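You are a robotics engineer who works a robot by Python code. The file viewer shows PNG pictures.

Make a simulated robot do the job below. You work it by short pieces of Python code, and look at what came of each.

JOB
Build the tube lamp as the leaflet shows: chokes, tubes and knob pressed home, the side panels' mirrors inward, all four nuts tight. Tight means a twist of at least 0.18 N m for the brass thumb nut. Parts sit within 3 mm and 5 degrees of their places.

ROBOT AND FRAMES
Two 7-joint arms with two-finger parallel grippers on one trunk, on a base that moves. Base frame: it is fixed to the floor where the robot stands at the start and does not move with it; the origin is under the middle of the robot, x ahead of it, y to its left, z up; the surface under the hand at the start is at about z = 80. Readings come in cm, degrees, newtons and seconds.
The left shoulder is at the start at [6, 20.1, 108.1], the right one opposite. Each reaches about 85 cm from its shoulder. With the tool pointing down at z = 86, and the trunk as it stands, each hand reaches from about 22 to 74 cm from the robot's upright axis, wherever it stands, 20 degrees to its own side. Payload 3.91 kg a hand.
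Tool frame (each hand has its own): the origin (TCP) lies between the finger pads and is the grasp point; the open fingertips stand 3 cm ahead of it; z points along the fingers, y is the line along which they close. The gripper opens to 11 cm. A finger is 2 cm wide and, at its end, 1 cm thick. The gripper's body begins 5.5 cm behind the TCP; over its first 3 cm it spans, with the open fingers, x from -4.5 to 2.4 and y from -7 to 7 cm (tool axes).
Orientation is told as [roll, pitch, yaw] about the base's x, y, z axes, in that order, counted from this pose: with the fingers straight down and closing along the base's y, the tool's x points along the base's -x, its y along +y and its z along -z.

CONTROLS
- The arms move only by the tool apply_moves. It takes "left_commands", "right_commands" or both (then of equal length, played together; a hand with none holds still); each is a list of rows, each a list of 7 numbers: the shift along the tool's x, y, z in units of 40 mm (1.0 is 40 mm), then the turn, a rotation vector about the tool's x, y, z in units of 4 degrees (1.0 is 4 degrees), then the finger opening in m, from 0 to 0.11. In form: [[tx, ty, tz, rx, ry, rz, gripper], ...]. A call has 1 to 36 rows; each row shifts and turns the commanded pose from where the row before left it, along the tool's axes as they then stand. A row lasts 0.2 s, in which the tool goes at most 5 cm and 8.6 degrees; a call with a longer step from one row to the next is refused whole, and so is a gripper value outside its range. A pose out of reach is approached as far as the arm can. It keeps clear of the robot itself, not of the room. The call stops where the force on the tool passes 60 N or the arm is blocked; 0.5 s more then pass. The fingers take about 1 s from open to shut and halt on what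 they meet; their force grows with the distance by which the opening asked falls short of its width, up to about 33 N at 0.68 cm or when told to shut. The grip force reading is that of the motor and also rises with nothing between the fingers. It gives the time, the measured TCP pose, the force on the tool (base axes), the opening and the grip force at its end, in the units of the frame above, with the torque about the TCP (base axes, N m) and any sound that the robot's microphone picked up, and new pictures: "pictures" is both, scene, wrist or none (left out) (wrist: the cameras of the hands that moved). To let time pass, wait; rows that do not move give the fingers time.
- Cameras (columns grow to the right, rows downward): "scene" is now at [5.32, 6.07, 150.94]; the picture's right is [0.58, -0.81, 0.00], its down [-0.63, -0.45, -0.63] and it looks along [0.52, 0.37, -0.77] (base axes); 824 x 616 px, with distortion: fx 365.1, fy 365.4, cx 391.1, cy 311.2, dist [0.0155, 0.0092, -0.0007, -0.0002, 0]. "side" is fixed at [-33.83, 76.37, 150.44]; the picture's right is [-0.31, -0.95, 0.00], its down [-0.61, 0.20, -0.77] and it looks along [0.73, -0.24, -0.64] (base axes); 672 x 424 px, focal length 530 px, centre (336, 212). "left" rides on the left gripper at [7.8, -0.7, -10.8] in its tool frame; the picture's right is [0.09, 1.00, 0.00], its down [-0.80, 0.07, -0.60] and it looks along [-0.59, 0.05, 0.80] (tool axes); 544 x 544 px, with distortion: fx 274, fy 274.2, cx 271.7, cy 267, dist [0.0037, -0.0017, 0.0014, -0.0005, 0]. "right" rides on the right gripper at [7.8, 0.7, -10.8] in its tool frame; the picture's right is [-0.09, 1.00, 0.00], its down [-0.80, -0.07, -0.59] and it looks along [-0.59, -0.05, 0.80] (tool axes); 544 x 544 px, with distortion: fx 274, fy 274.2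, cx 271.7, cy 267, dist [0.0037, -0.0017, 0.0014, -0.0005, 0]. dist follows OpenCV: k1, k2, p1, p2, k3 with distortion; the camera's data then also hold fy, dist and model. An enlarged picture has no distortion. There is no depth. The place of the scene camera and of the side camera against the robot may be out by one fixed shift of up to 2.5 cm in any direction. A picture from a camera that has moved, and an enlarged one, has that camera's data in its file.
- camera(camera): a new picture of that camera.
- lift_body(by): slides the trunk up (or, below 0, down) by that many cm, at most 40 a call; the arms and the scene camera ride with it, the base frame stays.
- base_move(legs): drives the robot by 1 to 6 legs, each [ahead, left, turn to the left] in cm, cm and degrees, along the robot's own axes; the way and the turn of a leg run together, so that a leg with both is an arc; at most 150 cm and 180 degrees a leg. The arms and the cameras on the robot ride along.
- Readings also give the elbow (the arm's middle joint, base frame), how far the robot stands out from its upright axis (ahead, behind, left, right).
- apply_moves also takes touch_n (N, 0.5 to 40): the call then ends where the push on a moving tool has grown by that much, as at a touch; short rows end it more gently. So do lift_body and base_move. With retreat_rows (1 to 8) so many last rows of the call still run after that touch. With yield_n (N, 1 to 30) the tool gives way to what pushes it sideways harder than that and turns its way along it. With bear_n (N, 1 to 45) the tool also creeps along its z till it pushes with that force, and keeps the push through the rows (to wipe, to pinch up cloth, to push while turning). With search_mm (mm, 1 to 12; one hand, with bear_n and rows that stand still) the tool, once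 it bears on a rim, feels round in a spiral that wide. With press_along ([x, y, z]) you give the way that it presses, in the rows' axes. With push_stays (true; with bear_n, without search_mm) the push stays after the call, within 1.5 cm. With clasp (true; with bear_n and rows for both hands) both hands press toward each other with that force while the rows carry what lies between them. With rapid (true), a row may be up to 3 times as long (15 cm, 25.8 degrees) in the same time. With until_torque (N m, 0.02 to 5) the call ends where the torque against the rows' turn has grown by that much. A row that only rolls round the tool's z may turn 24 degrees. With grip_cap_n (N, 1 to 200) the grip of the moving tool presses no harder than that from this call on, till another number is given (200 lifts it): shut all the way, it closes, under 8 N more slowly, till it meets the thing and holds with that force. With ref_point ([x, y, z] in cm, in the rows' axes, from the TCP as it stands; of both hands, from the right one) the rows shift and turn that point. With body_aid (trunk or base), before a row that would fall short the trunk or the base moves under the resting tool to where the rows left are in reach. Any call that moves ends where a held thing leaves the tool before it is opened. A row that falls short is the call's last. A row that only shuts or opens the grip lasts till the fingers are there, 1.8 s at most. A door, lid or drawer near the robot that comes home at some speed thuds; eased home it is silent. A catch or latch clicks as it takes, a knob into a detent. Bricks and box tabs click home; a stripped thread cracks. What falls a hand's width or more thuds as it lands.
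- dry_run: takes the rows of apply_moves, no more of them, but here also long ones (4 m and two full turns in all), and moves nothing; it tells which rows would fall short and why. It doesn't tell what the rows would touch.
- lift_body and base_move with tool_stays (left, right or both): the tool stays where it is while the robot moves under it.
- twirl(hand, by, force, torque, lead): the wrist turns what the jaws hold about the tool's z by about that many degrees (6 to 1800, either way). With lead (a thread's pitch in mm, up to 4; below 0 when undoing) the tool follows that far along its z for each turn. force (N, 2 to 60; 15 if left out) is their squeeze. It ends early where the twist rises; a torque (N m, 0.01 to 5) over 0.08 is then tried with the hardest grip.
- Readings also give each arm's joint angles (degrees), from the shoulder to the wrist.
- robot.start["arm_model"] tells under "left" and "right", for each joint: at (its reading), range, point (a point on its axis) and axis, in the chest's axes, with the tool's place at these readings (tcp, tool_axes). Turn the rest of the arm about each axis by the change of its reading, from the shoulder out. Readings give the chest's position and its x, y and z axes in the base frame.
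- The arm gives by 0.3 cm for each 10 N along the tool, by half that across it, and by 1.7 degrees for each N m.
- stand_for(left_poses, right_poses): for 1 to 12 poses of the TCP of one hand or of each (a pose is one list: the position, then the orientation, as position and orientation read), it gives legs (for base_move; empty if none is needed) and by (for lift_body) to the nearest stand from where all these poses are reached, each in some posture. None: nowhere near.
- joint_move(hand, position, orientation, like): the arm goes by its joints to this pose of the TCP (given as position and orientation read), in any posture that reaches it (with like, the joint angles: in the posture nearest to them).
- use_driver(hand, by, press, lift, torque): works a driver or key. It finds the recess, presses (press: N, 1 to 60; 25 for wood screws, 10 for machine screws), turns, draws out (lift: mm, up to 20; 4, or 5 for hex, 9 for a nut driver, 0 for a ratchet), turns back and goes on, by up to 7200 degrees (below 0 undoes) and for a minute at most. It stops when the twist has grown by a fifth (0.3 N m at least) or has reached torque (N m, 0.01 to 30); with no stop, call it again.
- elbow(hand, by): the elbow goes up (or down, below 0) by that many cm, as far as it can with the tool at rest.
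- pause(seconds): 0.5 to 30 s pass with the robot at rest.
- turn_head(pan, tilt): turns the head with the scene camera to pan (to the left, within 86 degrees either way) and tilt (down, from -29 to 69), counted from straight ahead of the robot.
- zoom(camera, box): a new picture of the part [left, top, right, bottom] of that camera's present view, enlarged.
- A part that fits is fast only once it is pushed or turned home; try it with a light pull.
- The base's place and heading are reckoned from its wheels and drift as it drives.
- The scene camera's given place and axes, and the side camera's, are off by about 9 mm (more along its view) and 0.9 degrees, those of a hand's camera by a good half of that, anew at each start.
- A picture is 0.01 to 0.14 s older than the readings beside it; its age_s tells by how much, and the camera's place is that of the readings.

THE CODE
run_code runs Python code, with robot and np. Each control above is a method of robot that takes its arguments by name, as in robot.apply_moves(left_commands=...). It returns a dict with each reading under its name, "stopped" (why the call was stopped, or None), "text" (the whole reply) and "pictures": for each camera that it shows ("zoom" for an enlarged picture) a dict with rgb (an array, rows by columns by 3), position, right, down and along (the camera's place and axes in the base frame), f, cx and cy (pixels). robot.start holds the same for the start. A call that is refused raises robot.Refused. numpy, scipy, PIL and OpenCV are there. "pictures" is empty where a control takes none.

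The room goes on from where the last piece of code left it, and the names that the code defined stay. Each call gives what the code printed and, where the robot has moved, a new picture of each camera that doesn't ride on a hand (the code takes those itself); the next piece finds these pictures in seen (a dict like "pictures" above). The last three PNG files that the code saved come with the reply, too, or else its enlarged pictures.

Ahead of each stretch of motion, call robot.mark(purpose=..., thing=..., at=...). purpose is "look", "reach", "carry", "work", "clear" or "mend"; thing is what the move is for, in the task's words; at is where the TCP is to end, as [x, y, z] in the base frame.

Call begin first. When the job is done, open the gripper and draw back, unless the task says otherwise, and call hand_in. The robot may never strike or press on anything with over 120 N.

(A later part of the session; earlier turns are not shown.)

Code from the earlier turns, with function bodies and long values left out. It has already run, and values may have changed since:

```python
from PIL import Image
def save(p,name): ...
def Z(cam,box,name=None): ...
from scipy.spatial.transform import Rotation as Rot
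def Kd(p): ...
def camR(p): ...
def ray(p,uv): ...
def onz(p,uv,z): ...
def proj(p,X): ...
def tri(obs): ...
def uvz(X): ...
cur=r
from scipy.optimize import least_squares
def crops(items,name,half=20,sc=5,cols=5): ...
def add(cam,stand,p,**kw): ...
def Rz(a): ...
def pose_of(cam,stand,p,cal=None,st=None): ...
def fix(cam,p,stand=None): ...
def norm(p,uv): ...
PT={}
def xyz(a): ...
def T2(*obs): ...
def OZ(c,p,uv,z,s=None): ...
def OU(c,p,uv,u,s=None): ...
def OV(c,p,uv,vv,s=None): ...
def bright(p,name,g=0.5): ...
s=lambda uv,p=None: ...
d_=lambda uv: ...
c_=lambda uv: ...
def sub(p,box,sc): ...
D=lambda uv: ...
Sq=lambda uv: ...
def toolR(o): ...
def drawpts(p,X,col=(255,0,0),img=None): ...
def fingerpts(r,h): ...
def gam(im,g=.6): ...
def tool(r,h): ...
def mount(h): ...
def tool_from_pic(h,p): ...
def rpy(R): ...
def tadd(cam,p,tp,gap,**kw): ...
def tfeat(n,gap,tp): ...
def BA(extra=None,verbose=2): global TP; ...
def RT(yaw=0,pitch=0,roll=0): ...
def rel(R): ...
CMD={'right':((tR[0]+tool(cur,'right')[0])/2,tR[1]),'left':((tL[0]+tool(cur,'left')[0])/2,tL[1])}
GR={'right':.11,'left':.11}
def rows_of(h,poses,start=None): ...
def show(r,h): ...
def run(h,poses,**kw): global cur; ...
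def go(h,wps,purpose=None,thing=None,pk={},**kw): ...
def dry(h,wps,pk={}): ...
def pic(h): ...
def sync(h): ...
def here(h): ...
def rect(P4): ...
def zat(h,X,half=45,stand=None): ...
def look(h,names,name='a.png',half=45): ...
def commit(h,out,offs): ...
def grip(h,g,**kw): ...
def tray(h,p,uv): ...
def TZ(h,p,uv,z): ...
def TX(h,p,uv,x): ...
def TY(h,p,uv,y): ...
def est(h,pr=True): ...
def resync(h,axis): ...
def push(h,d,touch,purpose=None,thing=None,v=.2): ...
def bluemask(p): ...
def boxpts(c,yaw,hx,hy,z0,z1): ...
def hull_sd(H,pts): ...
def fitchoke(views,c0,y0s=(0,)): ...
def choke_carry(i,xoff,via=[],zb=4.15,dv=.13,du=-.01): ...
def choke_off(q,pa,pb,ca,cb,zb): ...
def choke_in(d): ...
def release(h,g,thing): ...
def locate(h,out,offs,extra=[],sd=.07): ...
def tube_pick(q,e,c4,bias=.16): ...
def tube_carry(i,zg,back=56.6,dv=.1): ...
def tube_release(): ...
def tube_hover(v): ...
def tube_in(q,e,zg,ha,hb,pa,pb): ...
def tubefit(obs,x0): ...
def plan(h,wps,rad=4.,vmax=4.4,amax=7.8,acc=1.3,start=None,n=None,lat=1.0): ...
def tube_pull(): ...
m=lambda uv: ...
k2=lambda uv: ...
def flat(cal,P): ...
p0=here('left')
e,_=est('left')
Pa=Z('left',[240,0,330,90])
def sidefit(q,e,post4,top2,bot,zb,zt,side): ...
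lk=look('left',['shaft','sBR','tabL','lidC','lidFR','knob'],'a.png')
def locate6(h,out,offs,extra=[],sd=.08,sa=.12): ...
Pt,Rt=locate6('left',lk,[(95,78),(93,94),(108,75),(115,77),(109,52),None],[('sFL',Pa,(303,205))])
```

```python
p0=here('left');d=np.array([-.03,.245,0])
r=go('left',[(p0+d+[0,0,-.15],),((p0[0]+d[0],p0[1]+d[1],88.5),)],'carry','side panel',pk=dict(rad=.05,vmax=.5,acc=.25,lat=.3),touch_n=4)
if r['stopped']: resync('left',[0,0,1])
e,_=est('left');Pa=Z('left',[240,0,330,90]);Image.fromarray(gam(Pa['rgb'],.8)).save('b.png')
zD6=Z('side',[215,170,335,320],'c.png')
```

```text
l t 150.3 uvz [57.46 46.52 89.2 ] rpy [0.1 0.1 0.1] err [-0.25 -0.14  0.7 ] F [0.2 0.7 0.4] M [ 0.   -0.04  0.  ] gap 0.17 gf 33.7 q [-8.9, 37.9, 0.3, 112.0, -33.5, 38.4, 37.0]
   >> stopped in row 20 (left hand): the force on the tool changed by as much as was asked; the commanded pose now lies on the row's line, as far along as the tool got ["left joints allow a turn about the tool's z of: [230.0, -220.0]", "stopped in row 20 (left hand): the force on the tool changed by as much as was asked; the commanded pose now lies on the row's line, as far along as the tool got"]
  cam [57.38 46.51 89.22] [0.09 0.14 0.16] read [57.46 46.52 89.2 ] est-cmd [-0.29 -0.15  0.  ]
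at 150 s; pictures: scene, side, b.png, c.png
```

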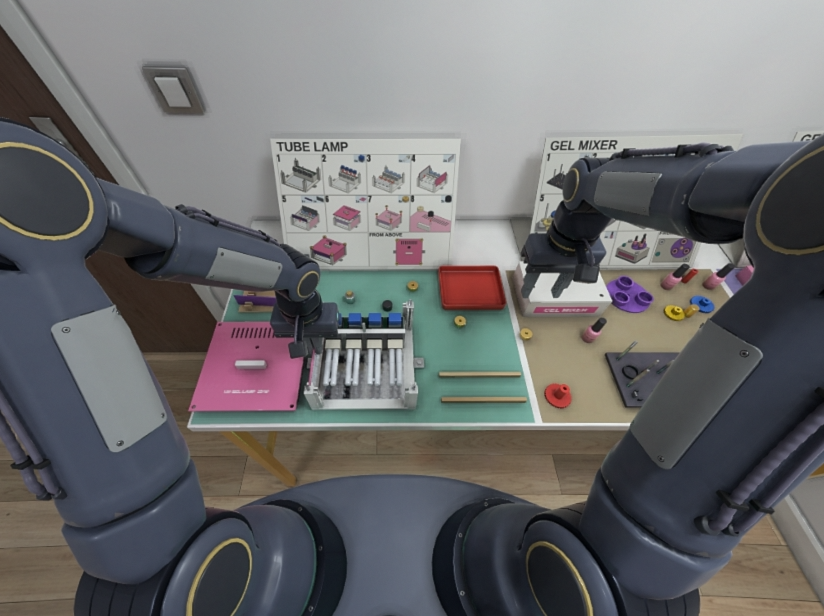

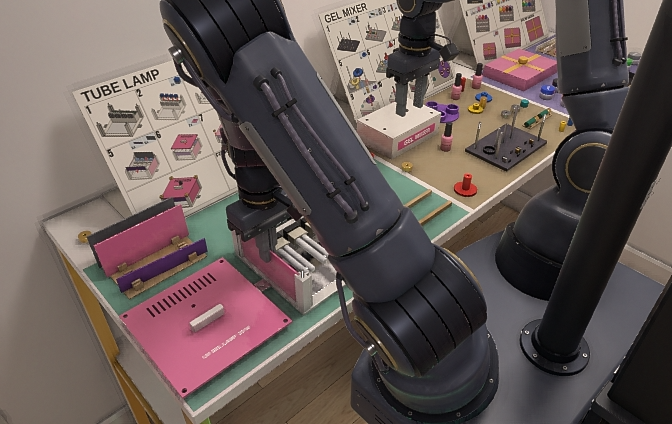

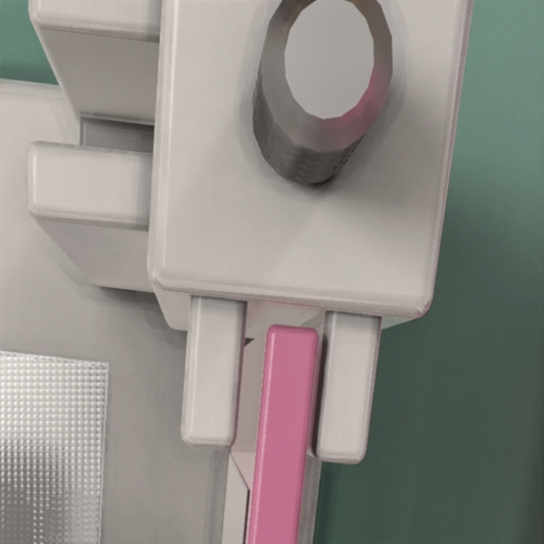

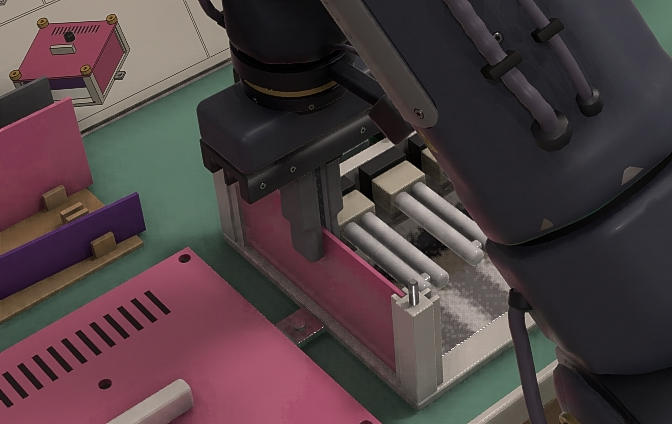

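```python
p0=here('left')
wp=[((p0[0],p0[1],92),),((p0[0],p0[1],96),),((78.9,59.5,96),RT(-90),.02),((78.9,59.5,88.8),)];pk=dict(rad=[.1,2,2])
GR['left']=.009
t=robot.dry_run(left_commands=rows_of('left',plan('left',wp,**pk)))['text'];print(t)
if 'every row' in t:
    r=release('left',.009,'side panel')
    wp[-1]=((78.9,59.5,92),)
    r=go('left',wp,'reach','side panel',pk=pk)
    e,_=est('left');save(pic('left'),'a.png');Pa=Z('left',[190,20,350,150]);Image.fromarray(gam(Pa['rgb'],.8)).save('b.png')
```

```text
every row is in reach
l t 151.1 uvz [57.45 46.49 89.25] rpy [0.1 0.2 0.1] err [-0.26 -0.17  0.04] F [ 0.6 -0.2 -0.1] M [ 0.02  0.   -0.03] gap 0.98 gf 0.0 q [-8.9, 37.9, 0.3, 111.9, -33.4, 38.6, 37.0]
   >> None ['left_mean force: [0.25, -0.07, -0.23]', 'right_mean force: [0.05, 0.26, 0.09]', "left joints allow a turn about the tool's z of: [230.0, -220.0]"]
l t 155.5 uvz [78.79 59.2  92.11] rpy [ -0.1  -0.1 -89.8] err [-0.11 -0.3   0.11] F [-0.4  0.4  0.4] M [0.   0.01 0.01] gap 1.97 gf 0.1 q [13.6, 58.3, 19.2, 54.4, -38.4, 71.8, -80.0]
   >> None ["left joints allow a turn about the tool's z of: [100.0, -280.0]"]
  cam [78.71 59.26 92.26] [ -0.01  -0.15 -89.88] read [78.79 59.2  92.11] est-cmd [-0.15 -0.27  0.18]
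at 155 s; pictures: scene, side, a.png, b.png
```

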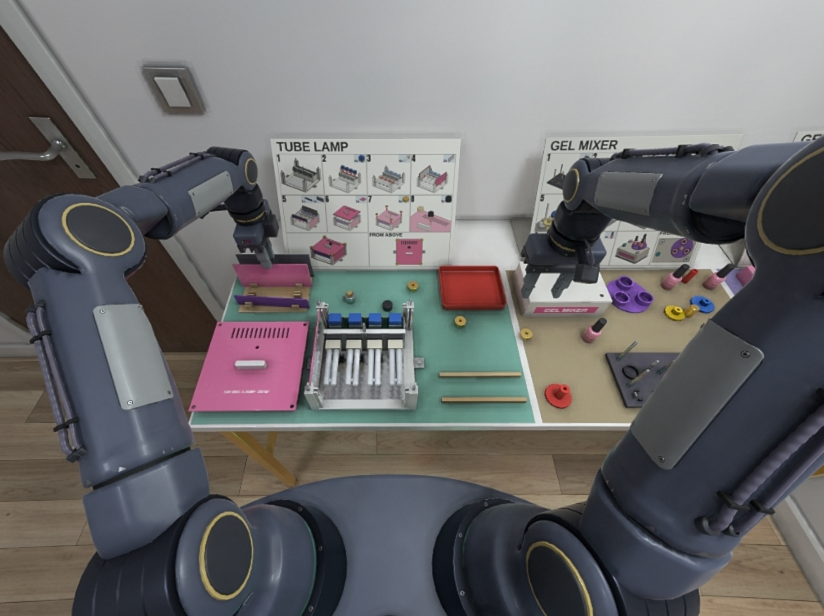

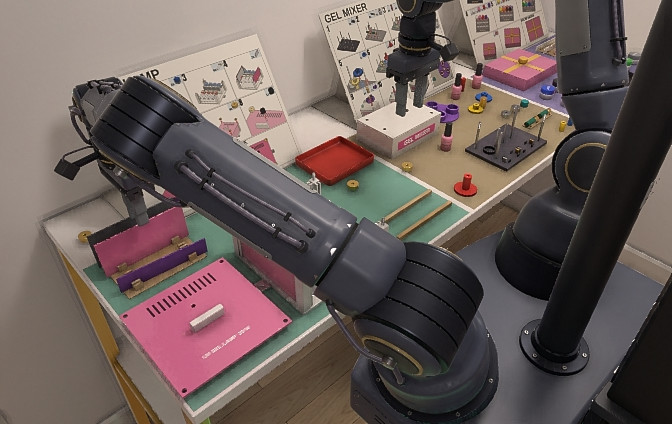

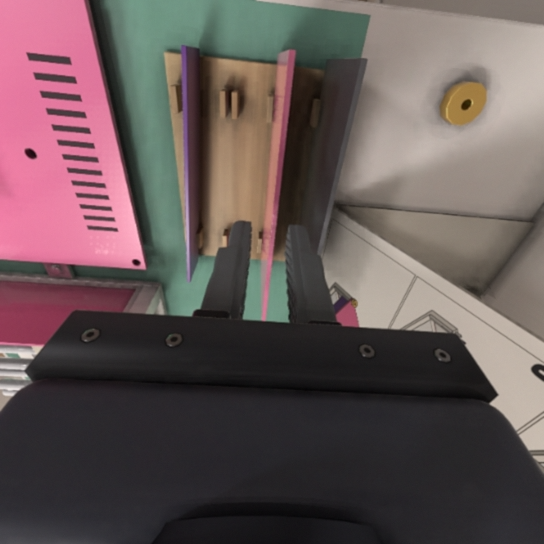

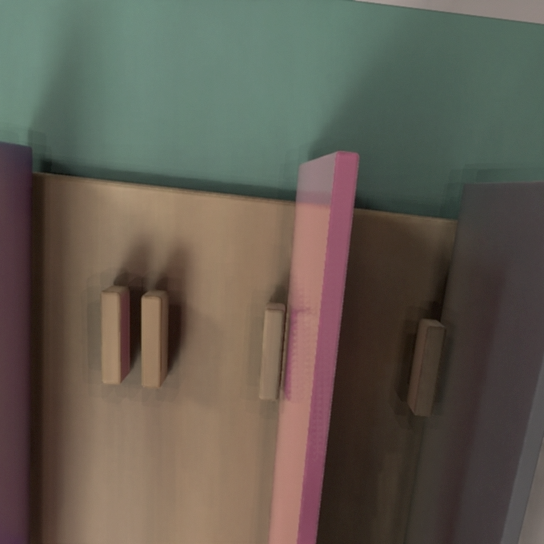

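```python
T=[TZ('left',Pa,uv,e[2]-87.88) for uv in [(337,151),(359,153)]];Bt=TZ('left',Pa,(300,165),e[2]-80.5);print(T,Bt)
# yaw -90: tool x = +v, tool y = +u
dv=(T[0][0]+T[1][0])/2-8.55;du=Bt[1]+.155+.07;print(du,dv)
p0=here('left');d=np.array([du,dv,0])
r=go('left',[(p0+d+[0,0,-1],),(p0+d+[0,0,88.82-e[2]],)],'reach','side panel',pk=dict(rad=.5))
r=grip('left',0.)
eg,_=est('left')
p0=here('left')
wp=[((p0[0],p0[1],101.2),),((57.59+.2,27.41+.25,101.2),RT(0)),((57.59+.2,27.41+.25,97.4),)];pk=dict(rad=[1.8,1.5],vmax=3.5,amax=7.5)
t=robot.dry_run(left_commands=rows_of('left',plan('left',wp,**pk)))['text'];print(t)
if 'every row' in t:
    r=go('left',wp,'carry','side panel',pk=pk)
    e,_=est('left');save(pic('left'),'a.png');Pa=Z('left',[240,0,330,90]);Image.fromarray(gam(Pa['rgb'],.8)).save('b.png')
    lk=look('left',['shaft','sBL','tabR','nut2','nut3','sFL','motor'],'c.png')
```

```text
[array([8.81, 0.15, 4.3 ]), array([8.81, 0.44, 4.3 ])] [ 8.82 -0.2  11.68]
0.02548456794977058 0.26139063012187513
l t 156.4 uvz [78.67 59.59 88.47] rpy [ -0.1  -0.1 -90.3] err [-0.26 -0.17 -0.17] F [-0.6 -0.1  0.4] M [ 0.03 -0.01 -0.01] gap 1.97 gf 0.1 q [14.8, 61.3, 18.4, 54.8, -39.1, 68.2, -80.5]
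   >> None ["left joints allow a turn about the tool's z of: [100.0, -280.0]"]
l t 157.2 uvz [78.61 59.53 88.48] rpy [ -0.2  -0.1 -90.3] err [-0.31 -0.23 -0.16] F [-0.7 -0.3 -0.1] M [0.02 0.01 0.03] gap 0.2 gf 33.0 q [14.7, 61.3, 18.3, 54.8, -39.1, 68.3, -80.4]
   >> None ['left_mean force: [-0.17, -0.09, 0.0]', 'right_mean force: [-0.03, -0.17, -0.27]', "left joints allow a turn about the tool's z of: [100.0, -280.0]"]
  cam [78.56 59.66 88.48] [ -0.2   -0.04 -90.27] read [78.61 59.53 88.48] est-cmd [-0.34 -0.17 -0.15]
every row is in reach
l t 162.5 uvz [57.53 27.25 97.29] rpy [ 0.2  0.  -0.6] err [-0.26 -0.41 -0.11] F [ 0.7  0.5 -1.8] M [-0.04 -0.01  0.01] gap 0.2 gf 33.2 q [-31.7, 44.9, 6.8, 93.2, -25.0, 57.3, 52.9]
   >> None ["left joints allow a turn about the tool's z of: [250.0, -180.0]"]
  cam [57.48 27.36 97.47] [ 0.12  0.06 -0.42] read [57.53 27.25 97.29] est-cmd [-0.28 -0.36 -0.02]
at 163 s; pictures: scene, side, a.png, b.png, c.png
```

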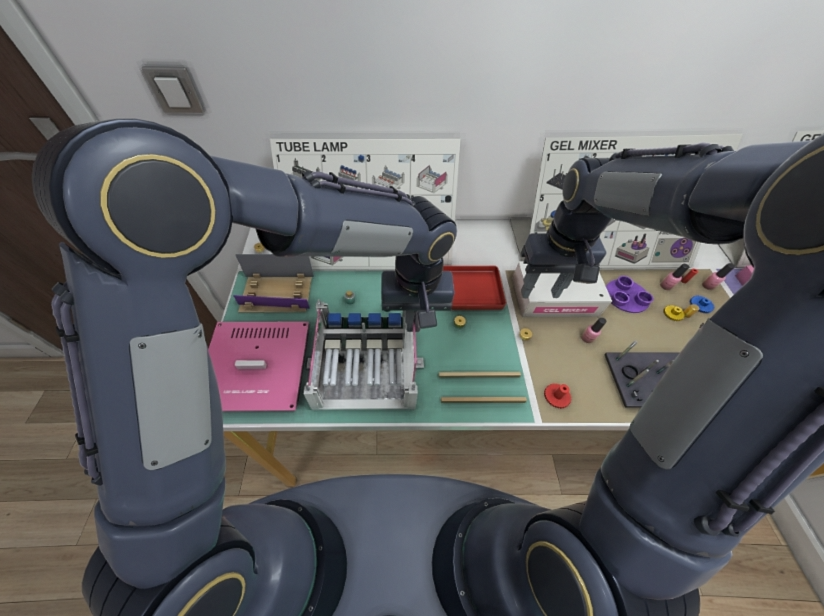

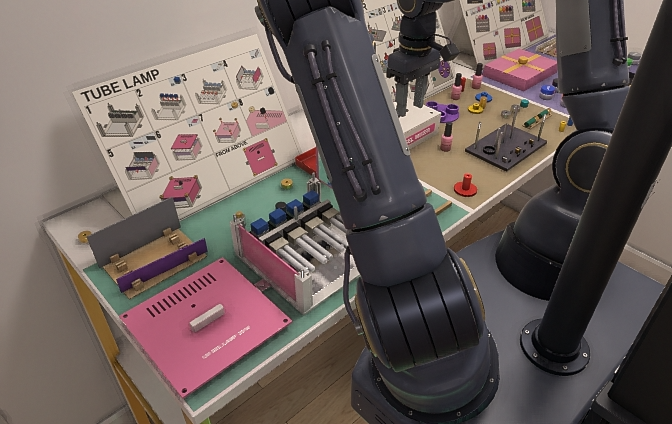

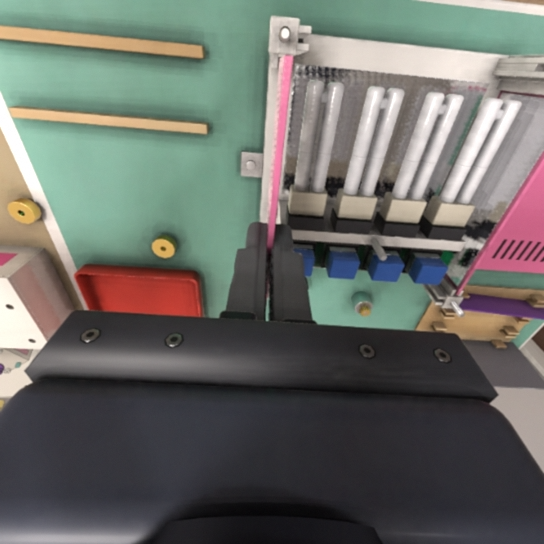

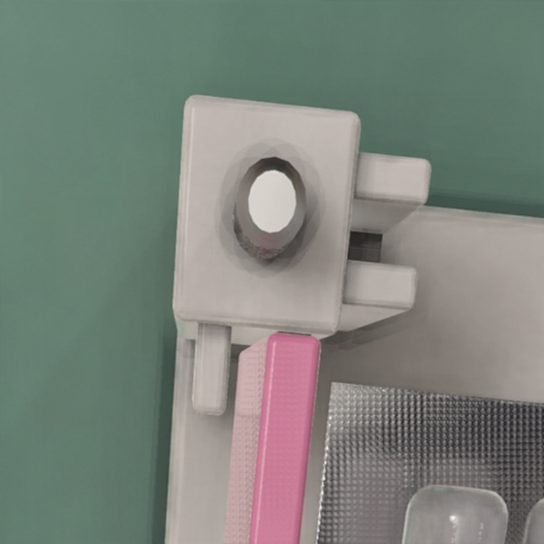

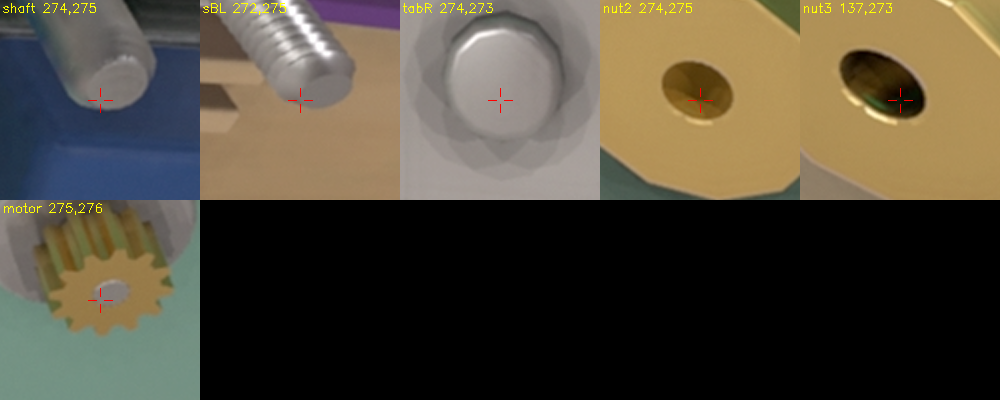

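```python
Pt,Rt=locate6('left',lk,[(115,88),(115,88),(102,83),(97,90),(82,85),(112,92)],[('sFR',Pa,(272,202))])
for n in ('sFR','sBR'): print(n,Rt.T@(PT[n]-Pt))
print([TZ('left',Pa,uv,.6) for uv in [(269,332),(321,337),(250,540),(301,540)]],TZ('left',Pa,(240,354),8.0))
zS5=Z('scene',[385,300,440,405],'b.png')
```

```text
true [57.64 27.31 97.38] [ 0.2  -0.04 -0.41] res [ 0.5 -0.7  1.2  1.   0.3 -1.  -0.4 -0.4  0.6  1.  -2.6 -0.3  0.   0.5]
sFR [ 9.53 -0.01  7.19]
sBR [-9.41  0.15  7.2 ]
[array([ 8.51, -0.15,  0.6 ]), array([8.52, 0.14, 0.6 ]), array([ 7.54, -0.15,  0.6 ]), array([7.57, 0.15, 0.6 ])] [ 8.51 -0.15  8.  ]
at 163 s; pictures: b.png
```

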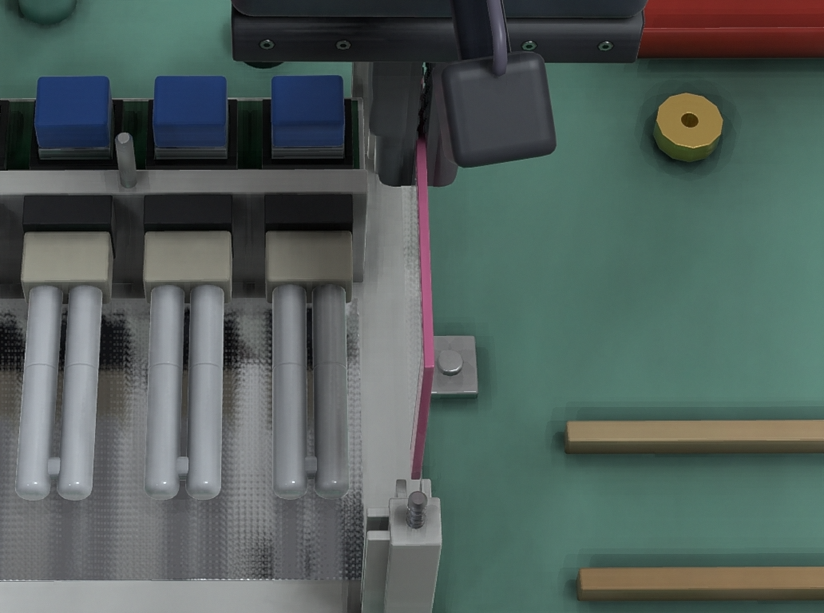

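```python
p0=here('left');d=np.array([-.095,.07,0]);Rn=Rz(.5)@CMD['left'][1]
r=go('left',[(p0+d+[0,0,-.35],Rn),((p0[0]+d[0],p0[1]+d[1],88.2),)],'carry','side panel',pk=dict(rad=.05,vmax=.5,acc=.25,lat=.3),touch_n=4)
if r['stopped']: resync('left',[0,0,1])
e,_=est('left');Pa=Z('left',[240,0,330,90]);Image.fromarray(gam(Pa['rgb'],.8)).save('b.png')
```

```text
l t 166.7 uvz [57.43 27.46 89.43] rpy [0.1 0.1 0.1] err [-0.26 -0.27  1.23] F [ 0.7 -2.1 -1.7] M [-0.1  -0.01 -0.05] gap 0.2 gf 33.1 q [-30.1, 53.1, 4.5, 96.2, -28.9, 46.0, 56.1]
   >> stopped in row 18 (left hand): the force on the tool changed by as much as was asked; the commanded pose now lies on the row's line, as far along as the tool got ["left joints allow a turn about the tool's z of: [250.0, -180.0]", "stopped in row 18 (left hand): the force on the tool changed by as much as was asked; the commanded pose now lies on the row's line, as far along as the tool got"]
  cam [57.44 27.63 89.49] [0.12 0.15 0.05] read [57.43 27.46 89.43] est-cmd [-0.26 -0.18  0.  ]
at 167 s; pictures: scene, side, b.png
```

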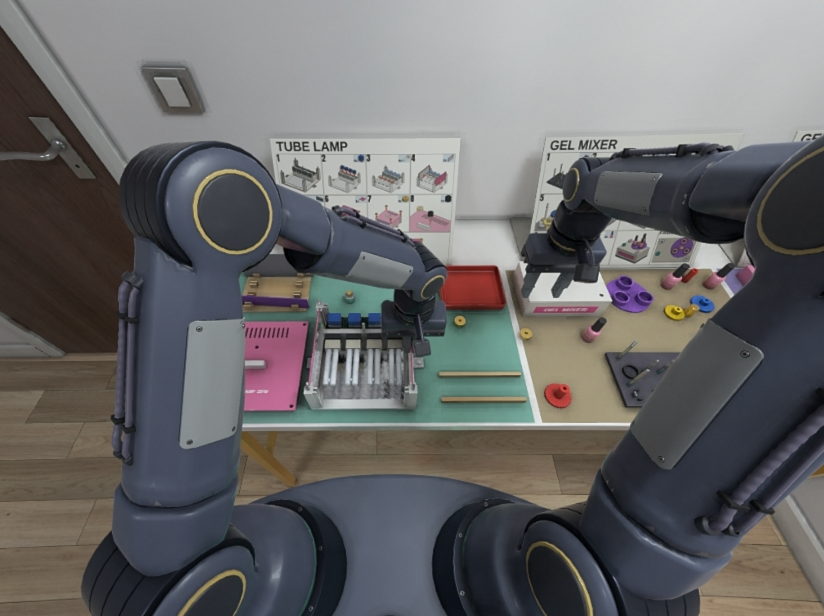

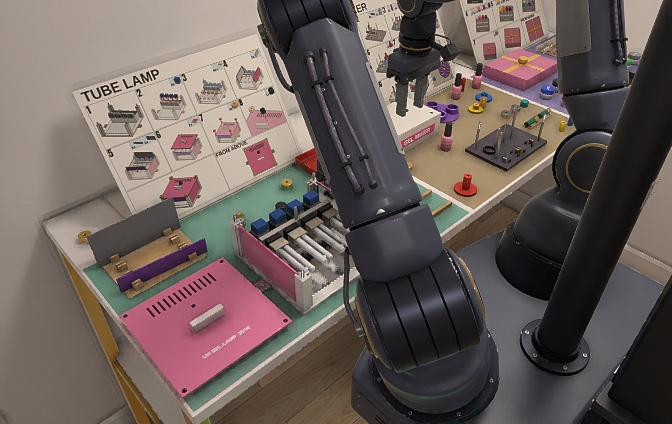

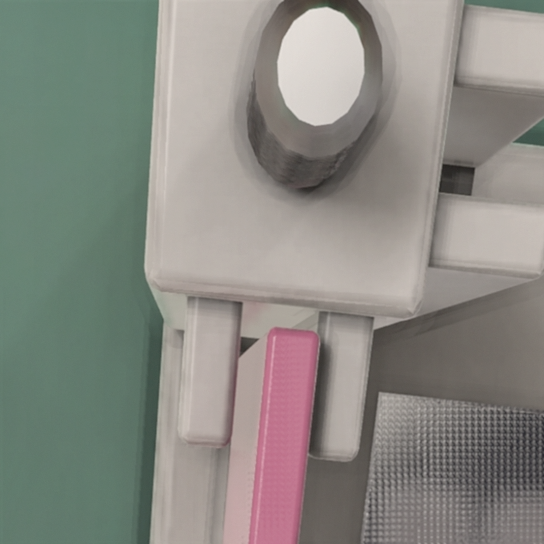

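```python
p0=here('left')
r=go('left',[(p0+[0,-.13,-.1],),((p0[0],p0[1]-.13,88.3),)],'carry','side panel',pk=dict(rad=.05,vmax=.25,acc=.25,lat=.3),touch_n=7)
if r['stopped']: resync('left',[0,0,1])
e,_=est('left');Pa=Z('left',[240,0,330,90]);Image.fromarray(gam(Pa['rgb'],.8)).save('b.png')
```

```text
l t 168.2 uvz [57.5  27.49 89.15] rpy [ 0.1  0.3 -0.1] err [-0.19 -0.11  0.85] F [ 0.6 -1.6  0. ] M [-0.1  -0.04 -0.01] gap 0.2 gf 32.9 q [-29.9, 53.6, 4.4, 95.9, -28.7, 45.9, 55.9]
   >> stopped in row 5 (left hand): the force on the tool changed by as much as was asked; the commanded pose now lies on the row's line, as far along as the tool got ["left joints allow a turn about the tool's z of: [250.0, -180.0]", "stopped in row 5 (left hand): the force on the tool changed by as much as was asked; the commanded pose now lies on the row's line, as far along as the tool got"]
  cam [57.54 27.44 89.13] [0.09 0.34 0.09] read [57.5  27.49 89.15] est-cmd [-0.17 -0.13  0.  ]
at 168 s; pictures: scene, side, b.png
```

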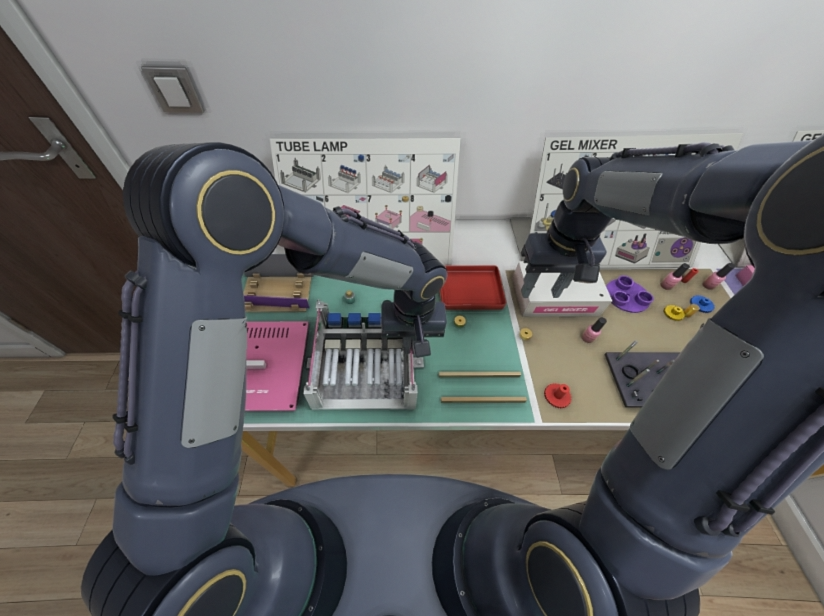

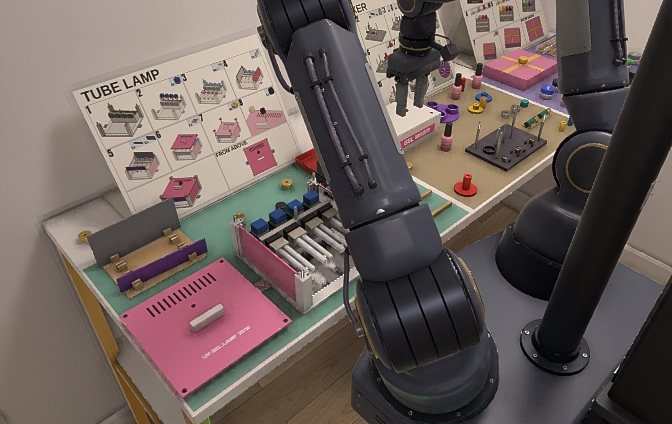

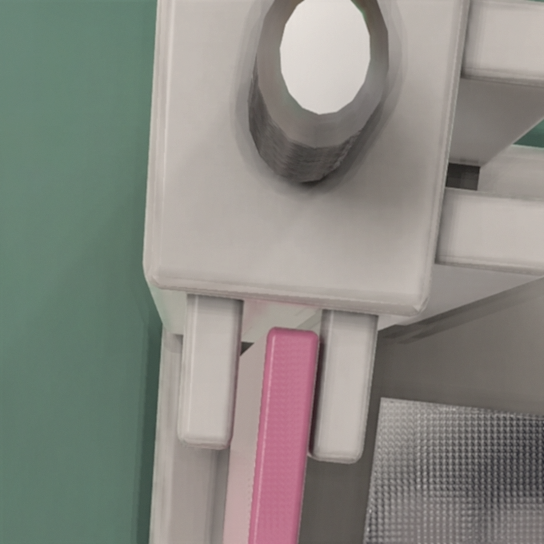

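```python
Hr=pic('right');save(Hr,'a.png')
zR5=Z('right',[400,0,544,260],'b.png')
zS5=Z('scene',[385,330,440,412],'c.png')
```

```text
at 168 s; pictures: a.png, b.png, c.png
```

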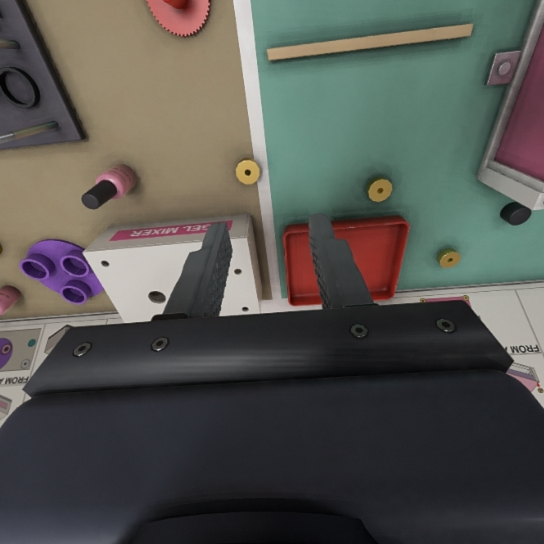

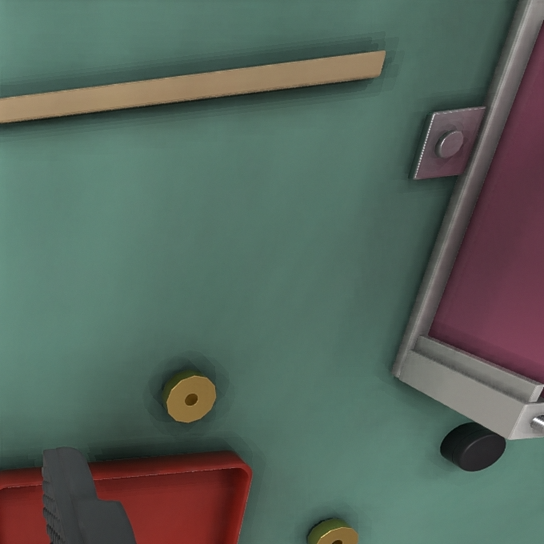

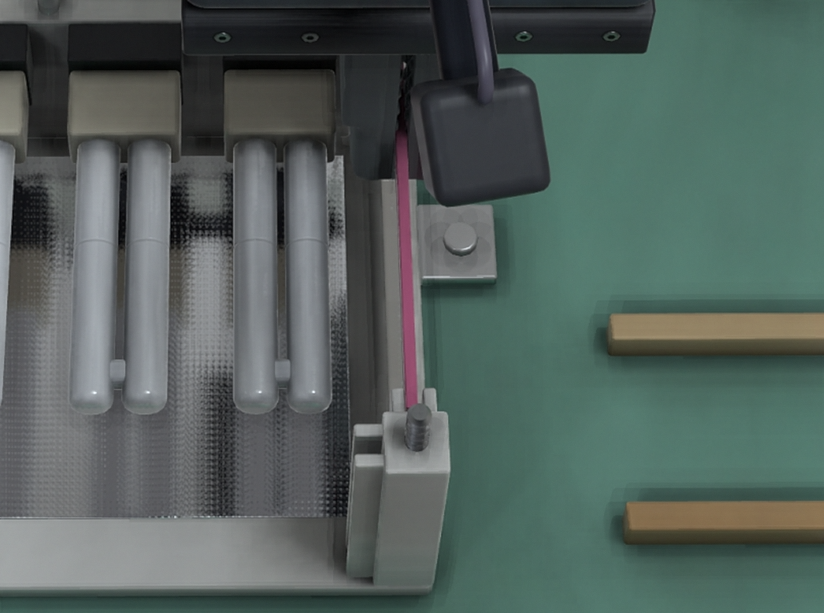

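```python
z6=Z('right',[454,110,544,200]);Image.fromarray(gam(z6['rgb'],.7)).save('a.png')
z7=Z('right',[454,10,544,100]);Image.fromarray(gam(z7['rgb'],.7)).save('b.png')
print([OV('right',zR5,uv,27.3) for uv in [(430,337),(543,25)]],'rail foot',OV('right',zR5,(420,337),26.85),'frame edge',OV('right',zR5,(470,160),26.5))
```

```text
[array([65.59, 27.3 , 81.15]), array([53.95, 27.3 , 81.02])] rail foot [65.57 26.85 81.08] frame edge [58.17 26.5  80.74]
at 168 s; pictures: a.png, b.png
```

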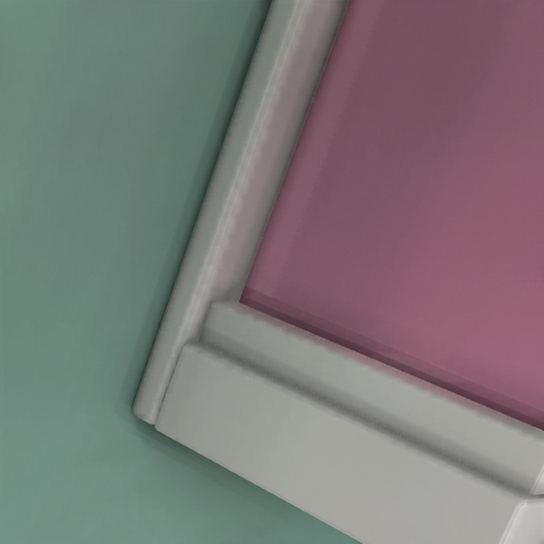

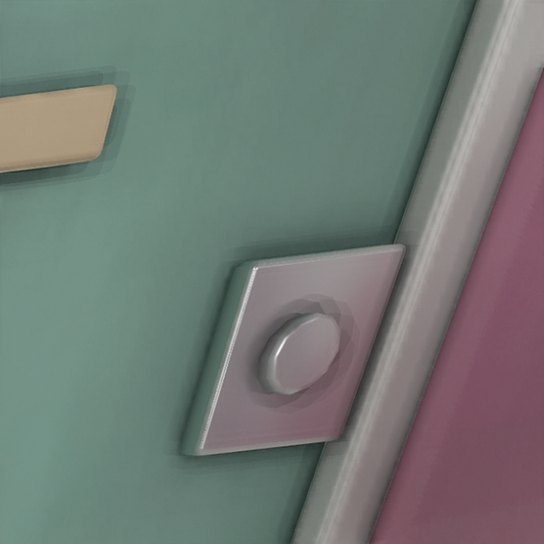

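```python
r=release('left',.009,'side panel')
p0=here('left')
wp=[((p0[0],p0[1],92),),((p0[0],p0[1],96),),((72.8,59.4,96),RT(-93.9),.022),((72.8,59.4,88.3),)];pk=dict(rad=[.1,2,3])
r=go('left',wp,'reach','front panel',pk=pk)
e,_=est('left');save(pic('left'),'a.png');Pa=Z('left',[240,10,330,100]);Pb=Z('left',[225,225,315,320]);Image.fromarray(np.hstack([gam(Pa['rgb'],.7),gam(Pb['rgb'],.7)])).save('b.png')
zS5=Z('scene',[295,295,430,415],'c.png')
```

```text
l t 169.1 uvz [57.46 27.46 89.1 ] rpy [0.  0.  0.5] err [-0.24 -0.14 -0.04] F [-0.6  0.4  0.2] M [ 0.03 -0.03 -0.02] gap 0.96 gf 0.0 q [-30.4, 53.6, 4.0, 96.3, -28.9, 45.3, 56.7]
   >> None ['left_mean force: [0.0, -0.31, -0.06]', 'right_mean force: [-0.02, 0.18, -0.06]', "left joints allow a turn about the tool's z of: [250.0, -180.0]"]
l t 174.3 uvz [72.52 59.3  88.35] rpy [  0.1  -0.1 -93.9] err [-0.28 -0.1   0.05] F [ 0.7 -0.1 -0.3] M [ 0.01 -0.03 -0.03] gap 2.16 gf 0.1 q [19.3, 52.1, 20.8, 75.2, -42.9, 59.9, -76.5]
   >> None ["left joints allow a turn about the tool's z of: [100.0, -300.0]"]
  cam [72.5  59.31 88.47] [  0.1   -0.09 -93.79] read [72.52 59.3  88.35] est-cmd [-0.29 -0.09  0.11]
at 174 s; pictures: scene, side, a.png, b.png, c.png
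```

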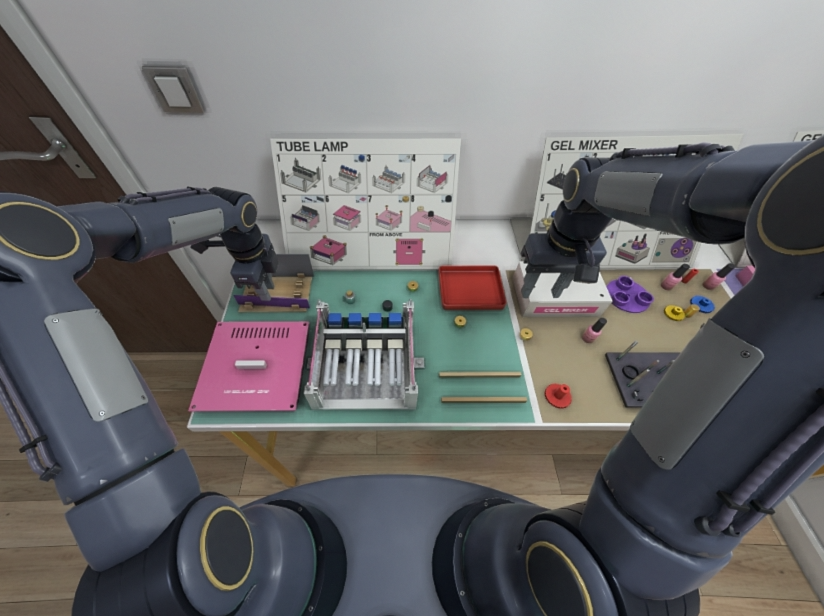

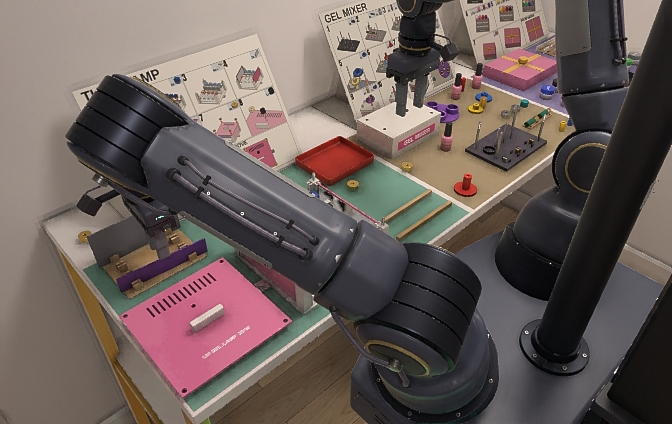

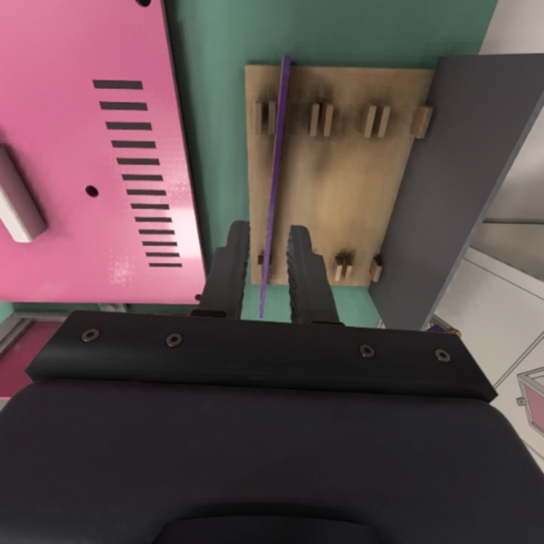

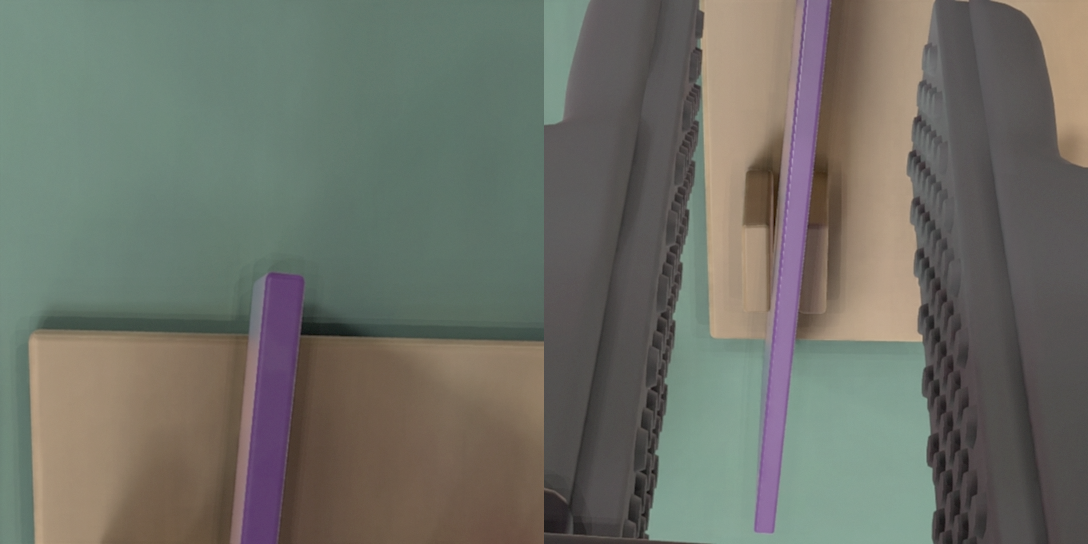

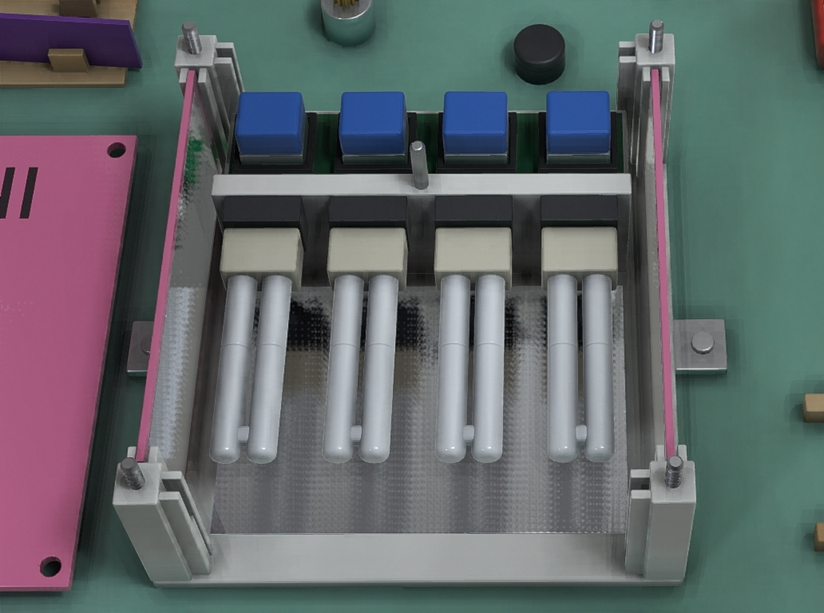

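```python
zt=e[2]-83.8
A=(TZ('left',Pa,(267,273),zt)+TZ('left',Pa,(304,275),zt))/2;B=(TZ('left',Pb,(211,532),zt)+TZ('left',Pb,(231,533),zt))/2;print(A,B,TZ('left',Pa,(254,283),e[2]-80.5))
Rc=CMD['left'][1];d=uvz(Rc@np.array([A[0]-8.55,(A[1]+B[1])/2,0]));dy=-np.degrees(np.arctan2(A[1]-B[1],A[0]-B[0]));print(d,dy)
p0=here('left')
r=go('left',[(p0+d+[0,0,-.8],Rz(dy)@Rc),(p0+d+[0,0,85.1-e[2]],)],'reach','front panel',pk=dict(rad=.4))
r=grip('left',0.)
eg,_=est('left')
p0=here('left')
zb=eg[2]-80.5
wp=[((p0[0],p0[1],97.3),),((48.1+.25,36.9+.2,97.3),RT(-90)),((48.1+.25,36.9+.2,88.4+zb+.6),)];pk=dict(rad=[2.5,1.5],vmax=3.5,amax=7.5)
t=robot.dry_run(left_commands=rows_of('left',plan('left',wp,**pk)))['text'];print(t)
if 'every row' in t:
    r=go('left',wp,'carry','front panel',pk=pk)
    e,_=est('left');save(pic('left'),'a.png');Pa=Z('left',[240,0,330,90]);Image.fromarray(gam(Pa['rgb'],.8)).save('b.png')
    lk=look('left',['shaft','sBL','sBR','tabR','sFR','motor','knob'],'c.png')
```

```text
[8.61 0.11 4.61] [-8.54  0.06  4.61] [ 8.6  -0.04  7.91]
[0.09 0.05 0.  ] -0.1568207409768801
l t 175.3 uvz [72.82 59.34 85.15] rpy [  0.   -0.1 -93.9] err [-0.06 -0.11  0.16] F [ 1.2 -0.3 -0.5] M [-0.02 -0.02 -0.04] gap 2.16 gf 0.1 q [19.7, 55.7, 19.4, 74.6, -44.2, 56.8, -76.1]
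   >> None ["left joints allow a turn about the tool's z of: [100.0, -300.0]"]
l t 176.1 uvz [72.69 59.16 85.03] rpy [ -0.1  -0.1 -94.3] err [-0.19 -0.29  0.04] F [-1.4 -0.7 -0.4] M [0.05 0.04 0.02] gap 0.19 gf 32.9 q [19.7, 55.7, 19.5, 74.6, -44.2, 56.9, -76.5]
   >> None ['left_mean force: [-0.44, -0.3, 0.12]', 'right_mean force: [0.28, 0.01, -0.15]', "left joints allow a turn about the tool's z of: [100.0, -300.0]"]
  cam [72.52 59.28 85.32] [ -0.18  -0.14 -94.23] read [72.69 59.16 85.03] est-cmd [-0.28 -0.23  0.19]
every row is in reach
l t 181.0 uvz [48.02 37.   93.66] rpy [ -0.2   0.1 -90.3] err [-0.33 -0.1  -0.01] F [0.4 0.  0.4] M [ 0.02  0.01 -0.01] gap 0.18 gf 32.8 q [-10.9, 34.0, 24.5, 123.0, -43.6, 46.7, -20.9]
   >> None ["left joints allow a turn about the tool's z of: [170.0, -290.0]"]
  cam [47.98 36.95 93.72] [ -0.18   0.1  -90.15] read [48.02 37.   93.66] est-cmd [-0.35 -0.13  0.02]
at 181 s; pictures: scene, side, a.png, b.png, c.png
```

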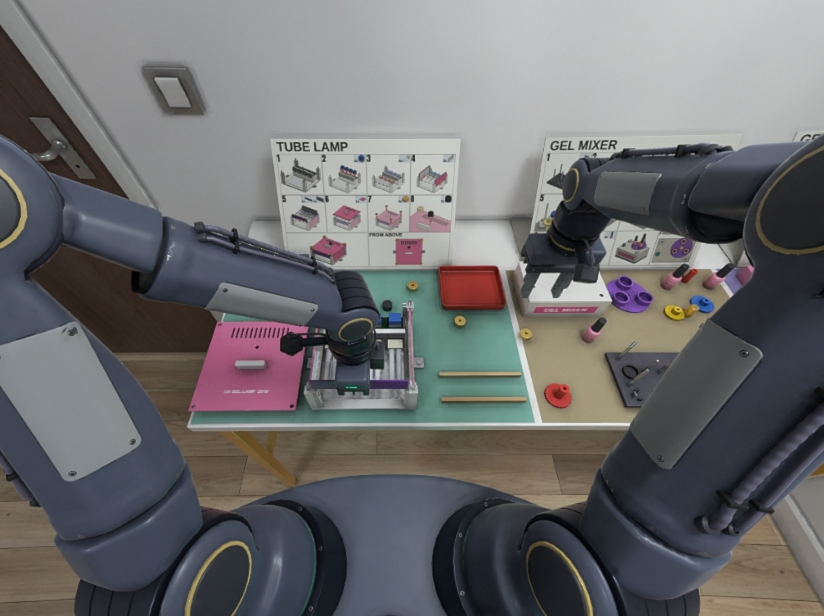

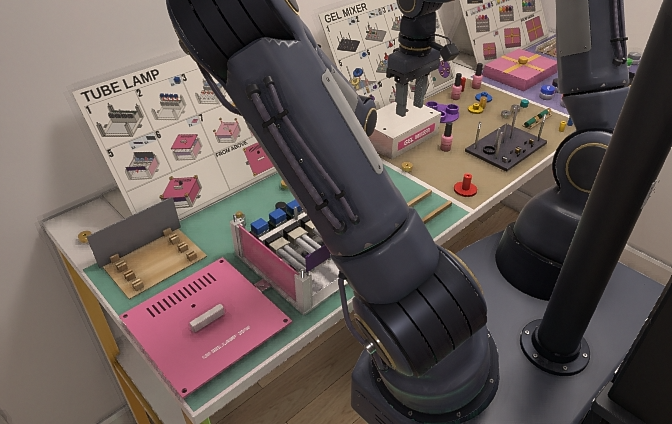

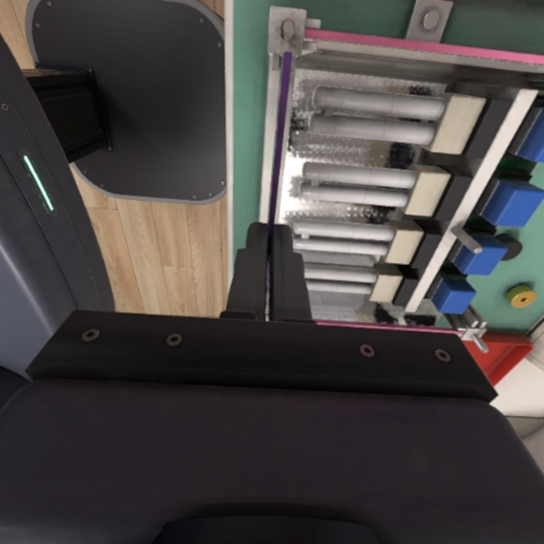

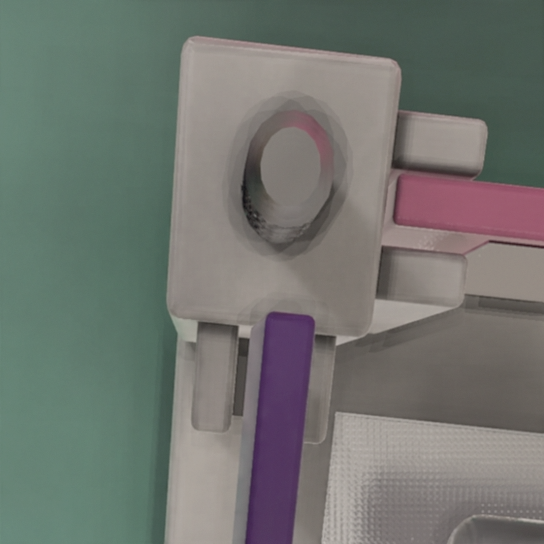

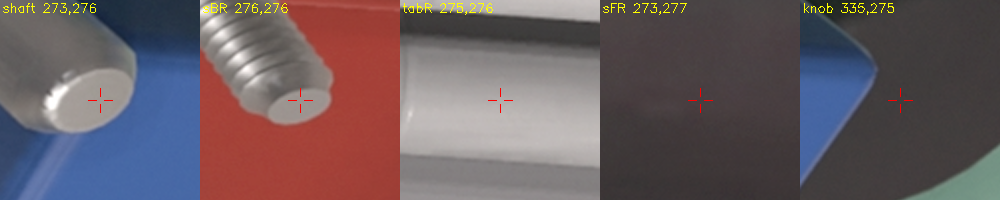

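```python
lk2=look('left',['tabL','nut1'],'c.png')
Pt,Rt=locate6('left',lk[:2],[(92,100),(99,106)],[('sFL',Pa,(290,163))])
for n in ('sFL','sFR'): print(n,Rt.T@(PT[n]-Pt))
print([TZ('left',Pa,uv,eg[2]-83.8) for uv in [(266,311),(315,315),(246,540),(294,540)]],TZ('left',Pa,(251,322),zb))
zS5=Z('scene',[375,360,435,410],'b.png')
```

```text
true [48.1  36.9  93.65] [ -0.23   0.13 -90.19] res [ 0.6 -0.3 -0.4 -0.1  0.3  0.6]
sFL [ 9.47 -0.01  3.48]
sFR [-9.51  0.06  3.44]
[array([ 8.63, -0.15,  1.37]), array([8.63, 0.14, 1.37]), array([ 7.49, -0.15,  1.37]), array([7.52, 0.15, 1.37])] [ 8.66 -0.16  4.67]
at 181 s; pictures: c.png, b.png
```

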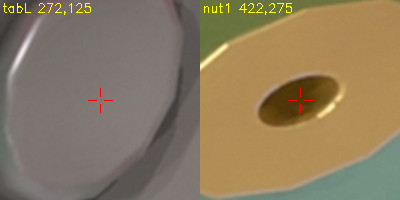

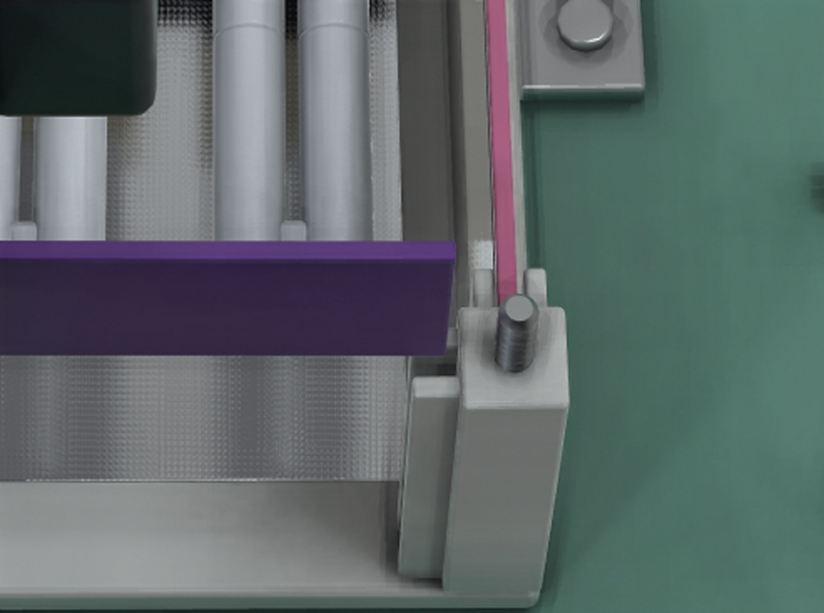

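```python
p0=here('left');d=np.array([.025,-.12,0]);Rn=Rz(.2)@CMD['left'][1]
r=go('left',[(p0+d+[0,0,-.2],Rn),((p0[0]+d[0],p0[1]+d[1],89.0),)],'carry','front panel',pk=dict(rad=.05,vmax=.45,acc=.25,lat=.3),touch_n=5)
if r['stopped']: resync('left',[0,0,1])
e,_=est('left');Pa=Z('left',[240,0,330,90]);Image.fromarray(gam(Pa['rgb'],.8)).save('b.png')
zS5=Z('scene',[300,355,430,415],'c.png')
```

```text
l t 183.8 uvz [48.19 36.89 89.68] rpy [ -0.2   0.1 -90.3] err [-0.18 -0.09  0.68] F [-0.3 -0.3 -0.1] M [ 0.01 -0.03  0.01] gap 0.18 gf 33.0 q [-11.9, 40.0, 20.5, 123.9, -50.8, 40.8, -15.5]
   >> stopped in row 11 (left hand): the force on the tool changed by as much as was asked; the commanded pose now lies on the row's line, as far along as the tool got ["left joints allow a turn about the tool's z of: [170.0, -290.0]", "stopped in row 11 (left hand): the force on the tool changed by as much as was asked; the commanded pose now lies on the row's line, as far along as the tool got"]
  cam [48.08 37.04 89.85] [ -0.08   0.02 -90.13] read [48.19 36.89 89.68] est-cmd [-0.24 -0.01  0.  ]
at 184 s; pictures: scene, side, b.png, c.png
```

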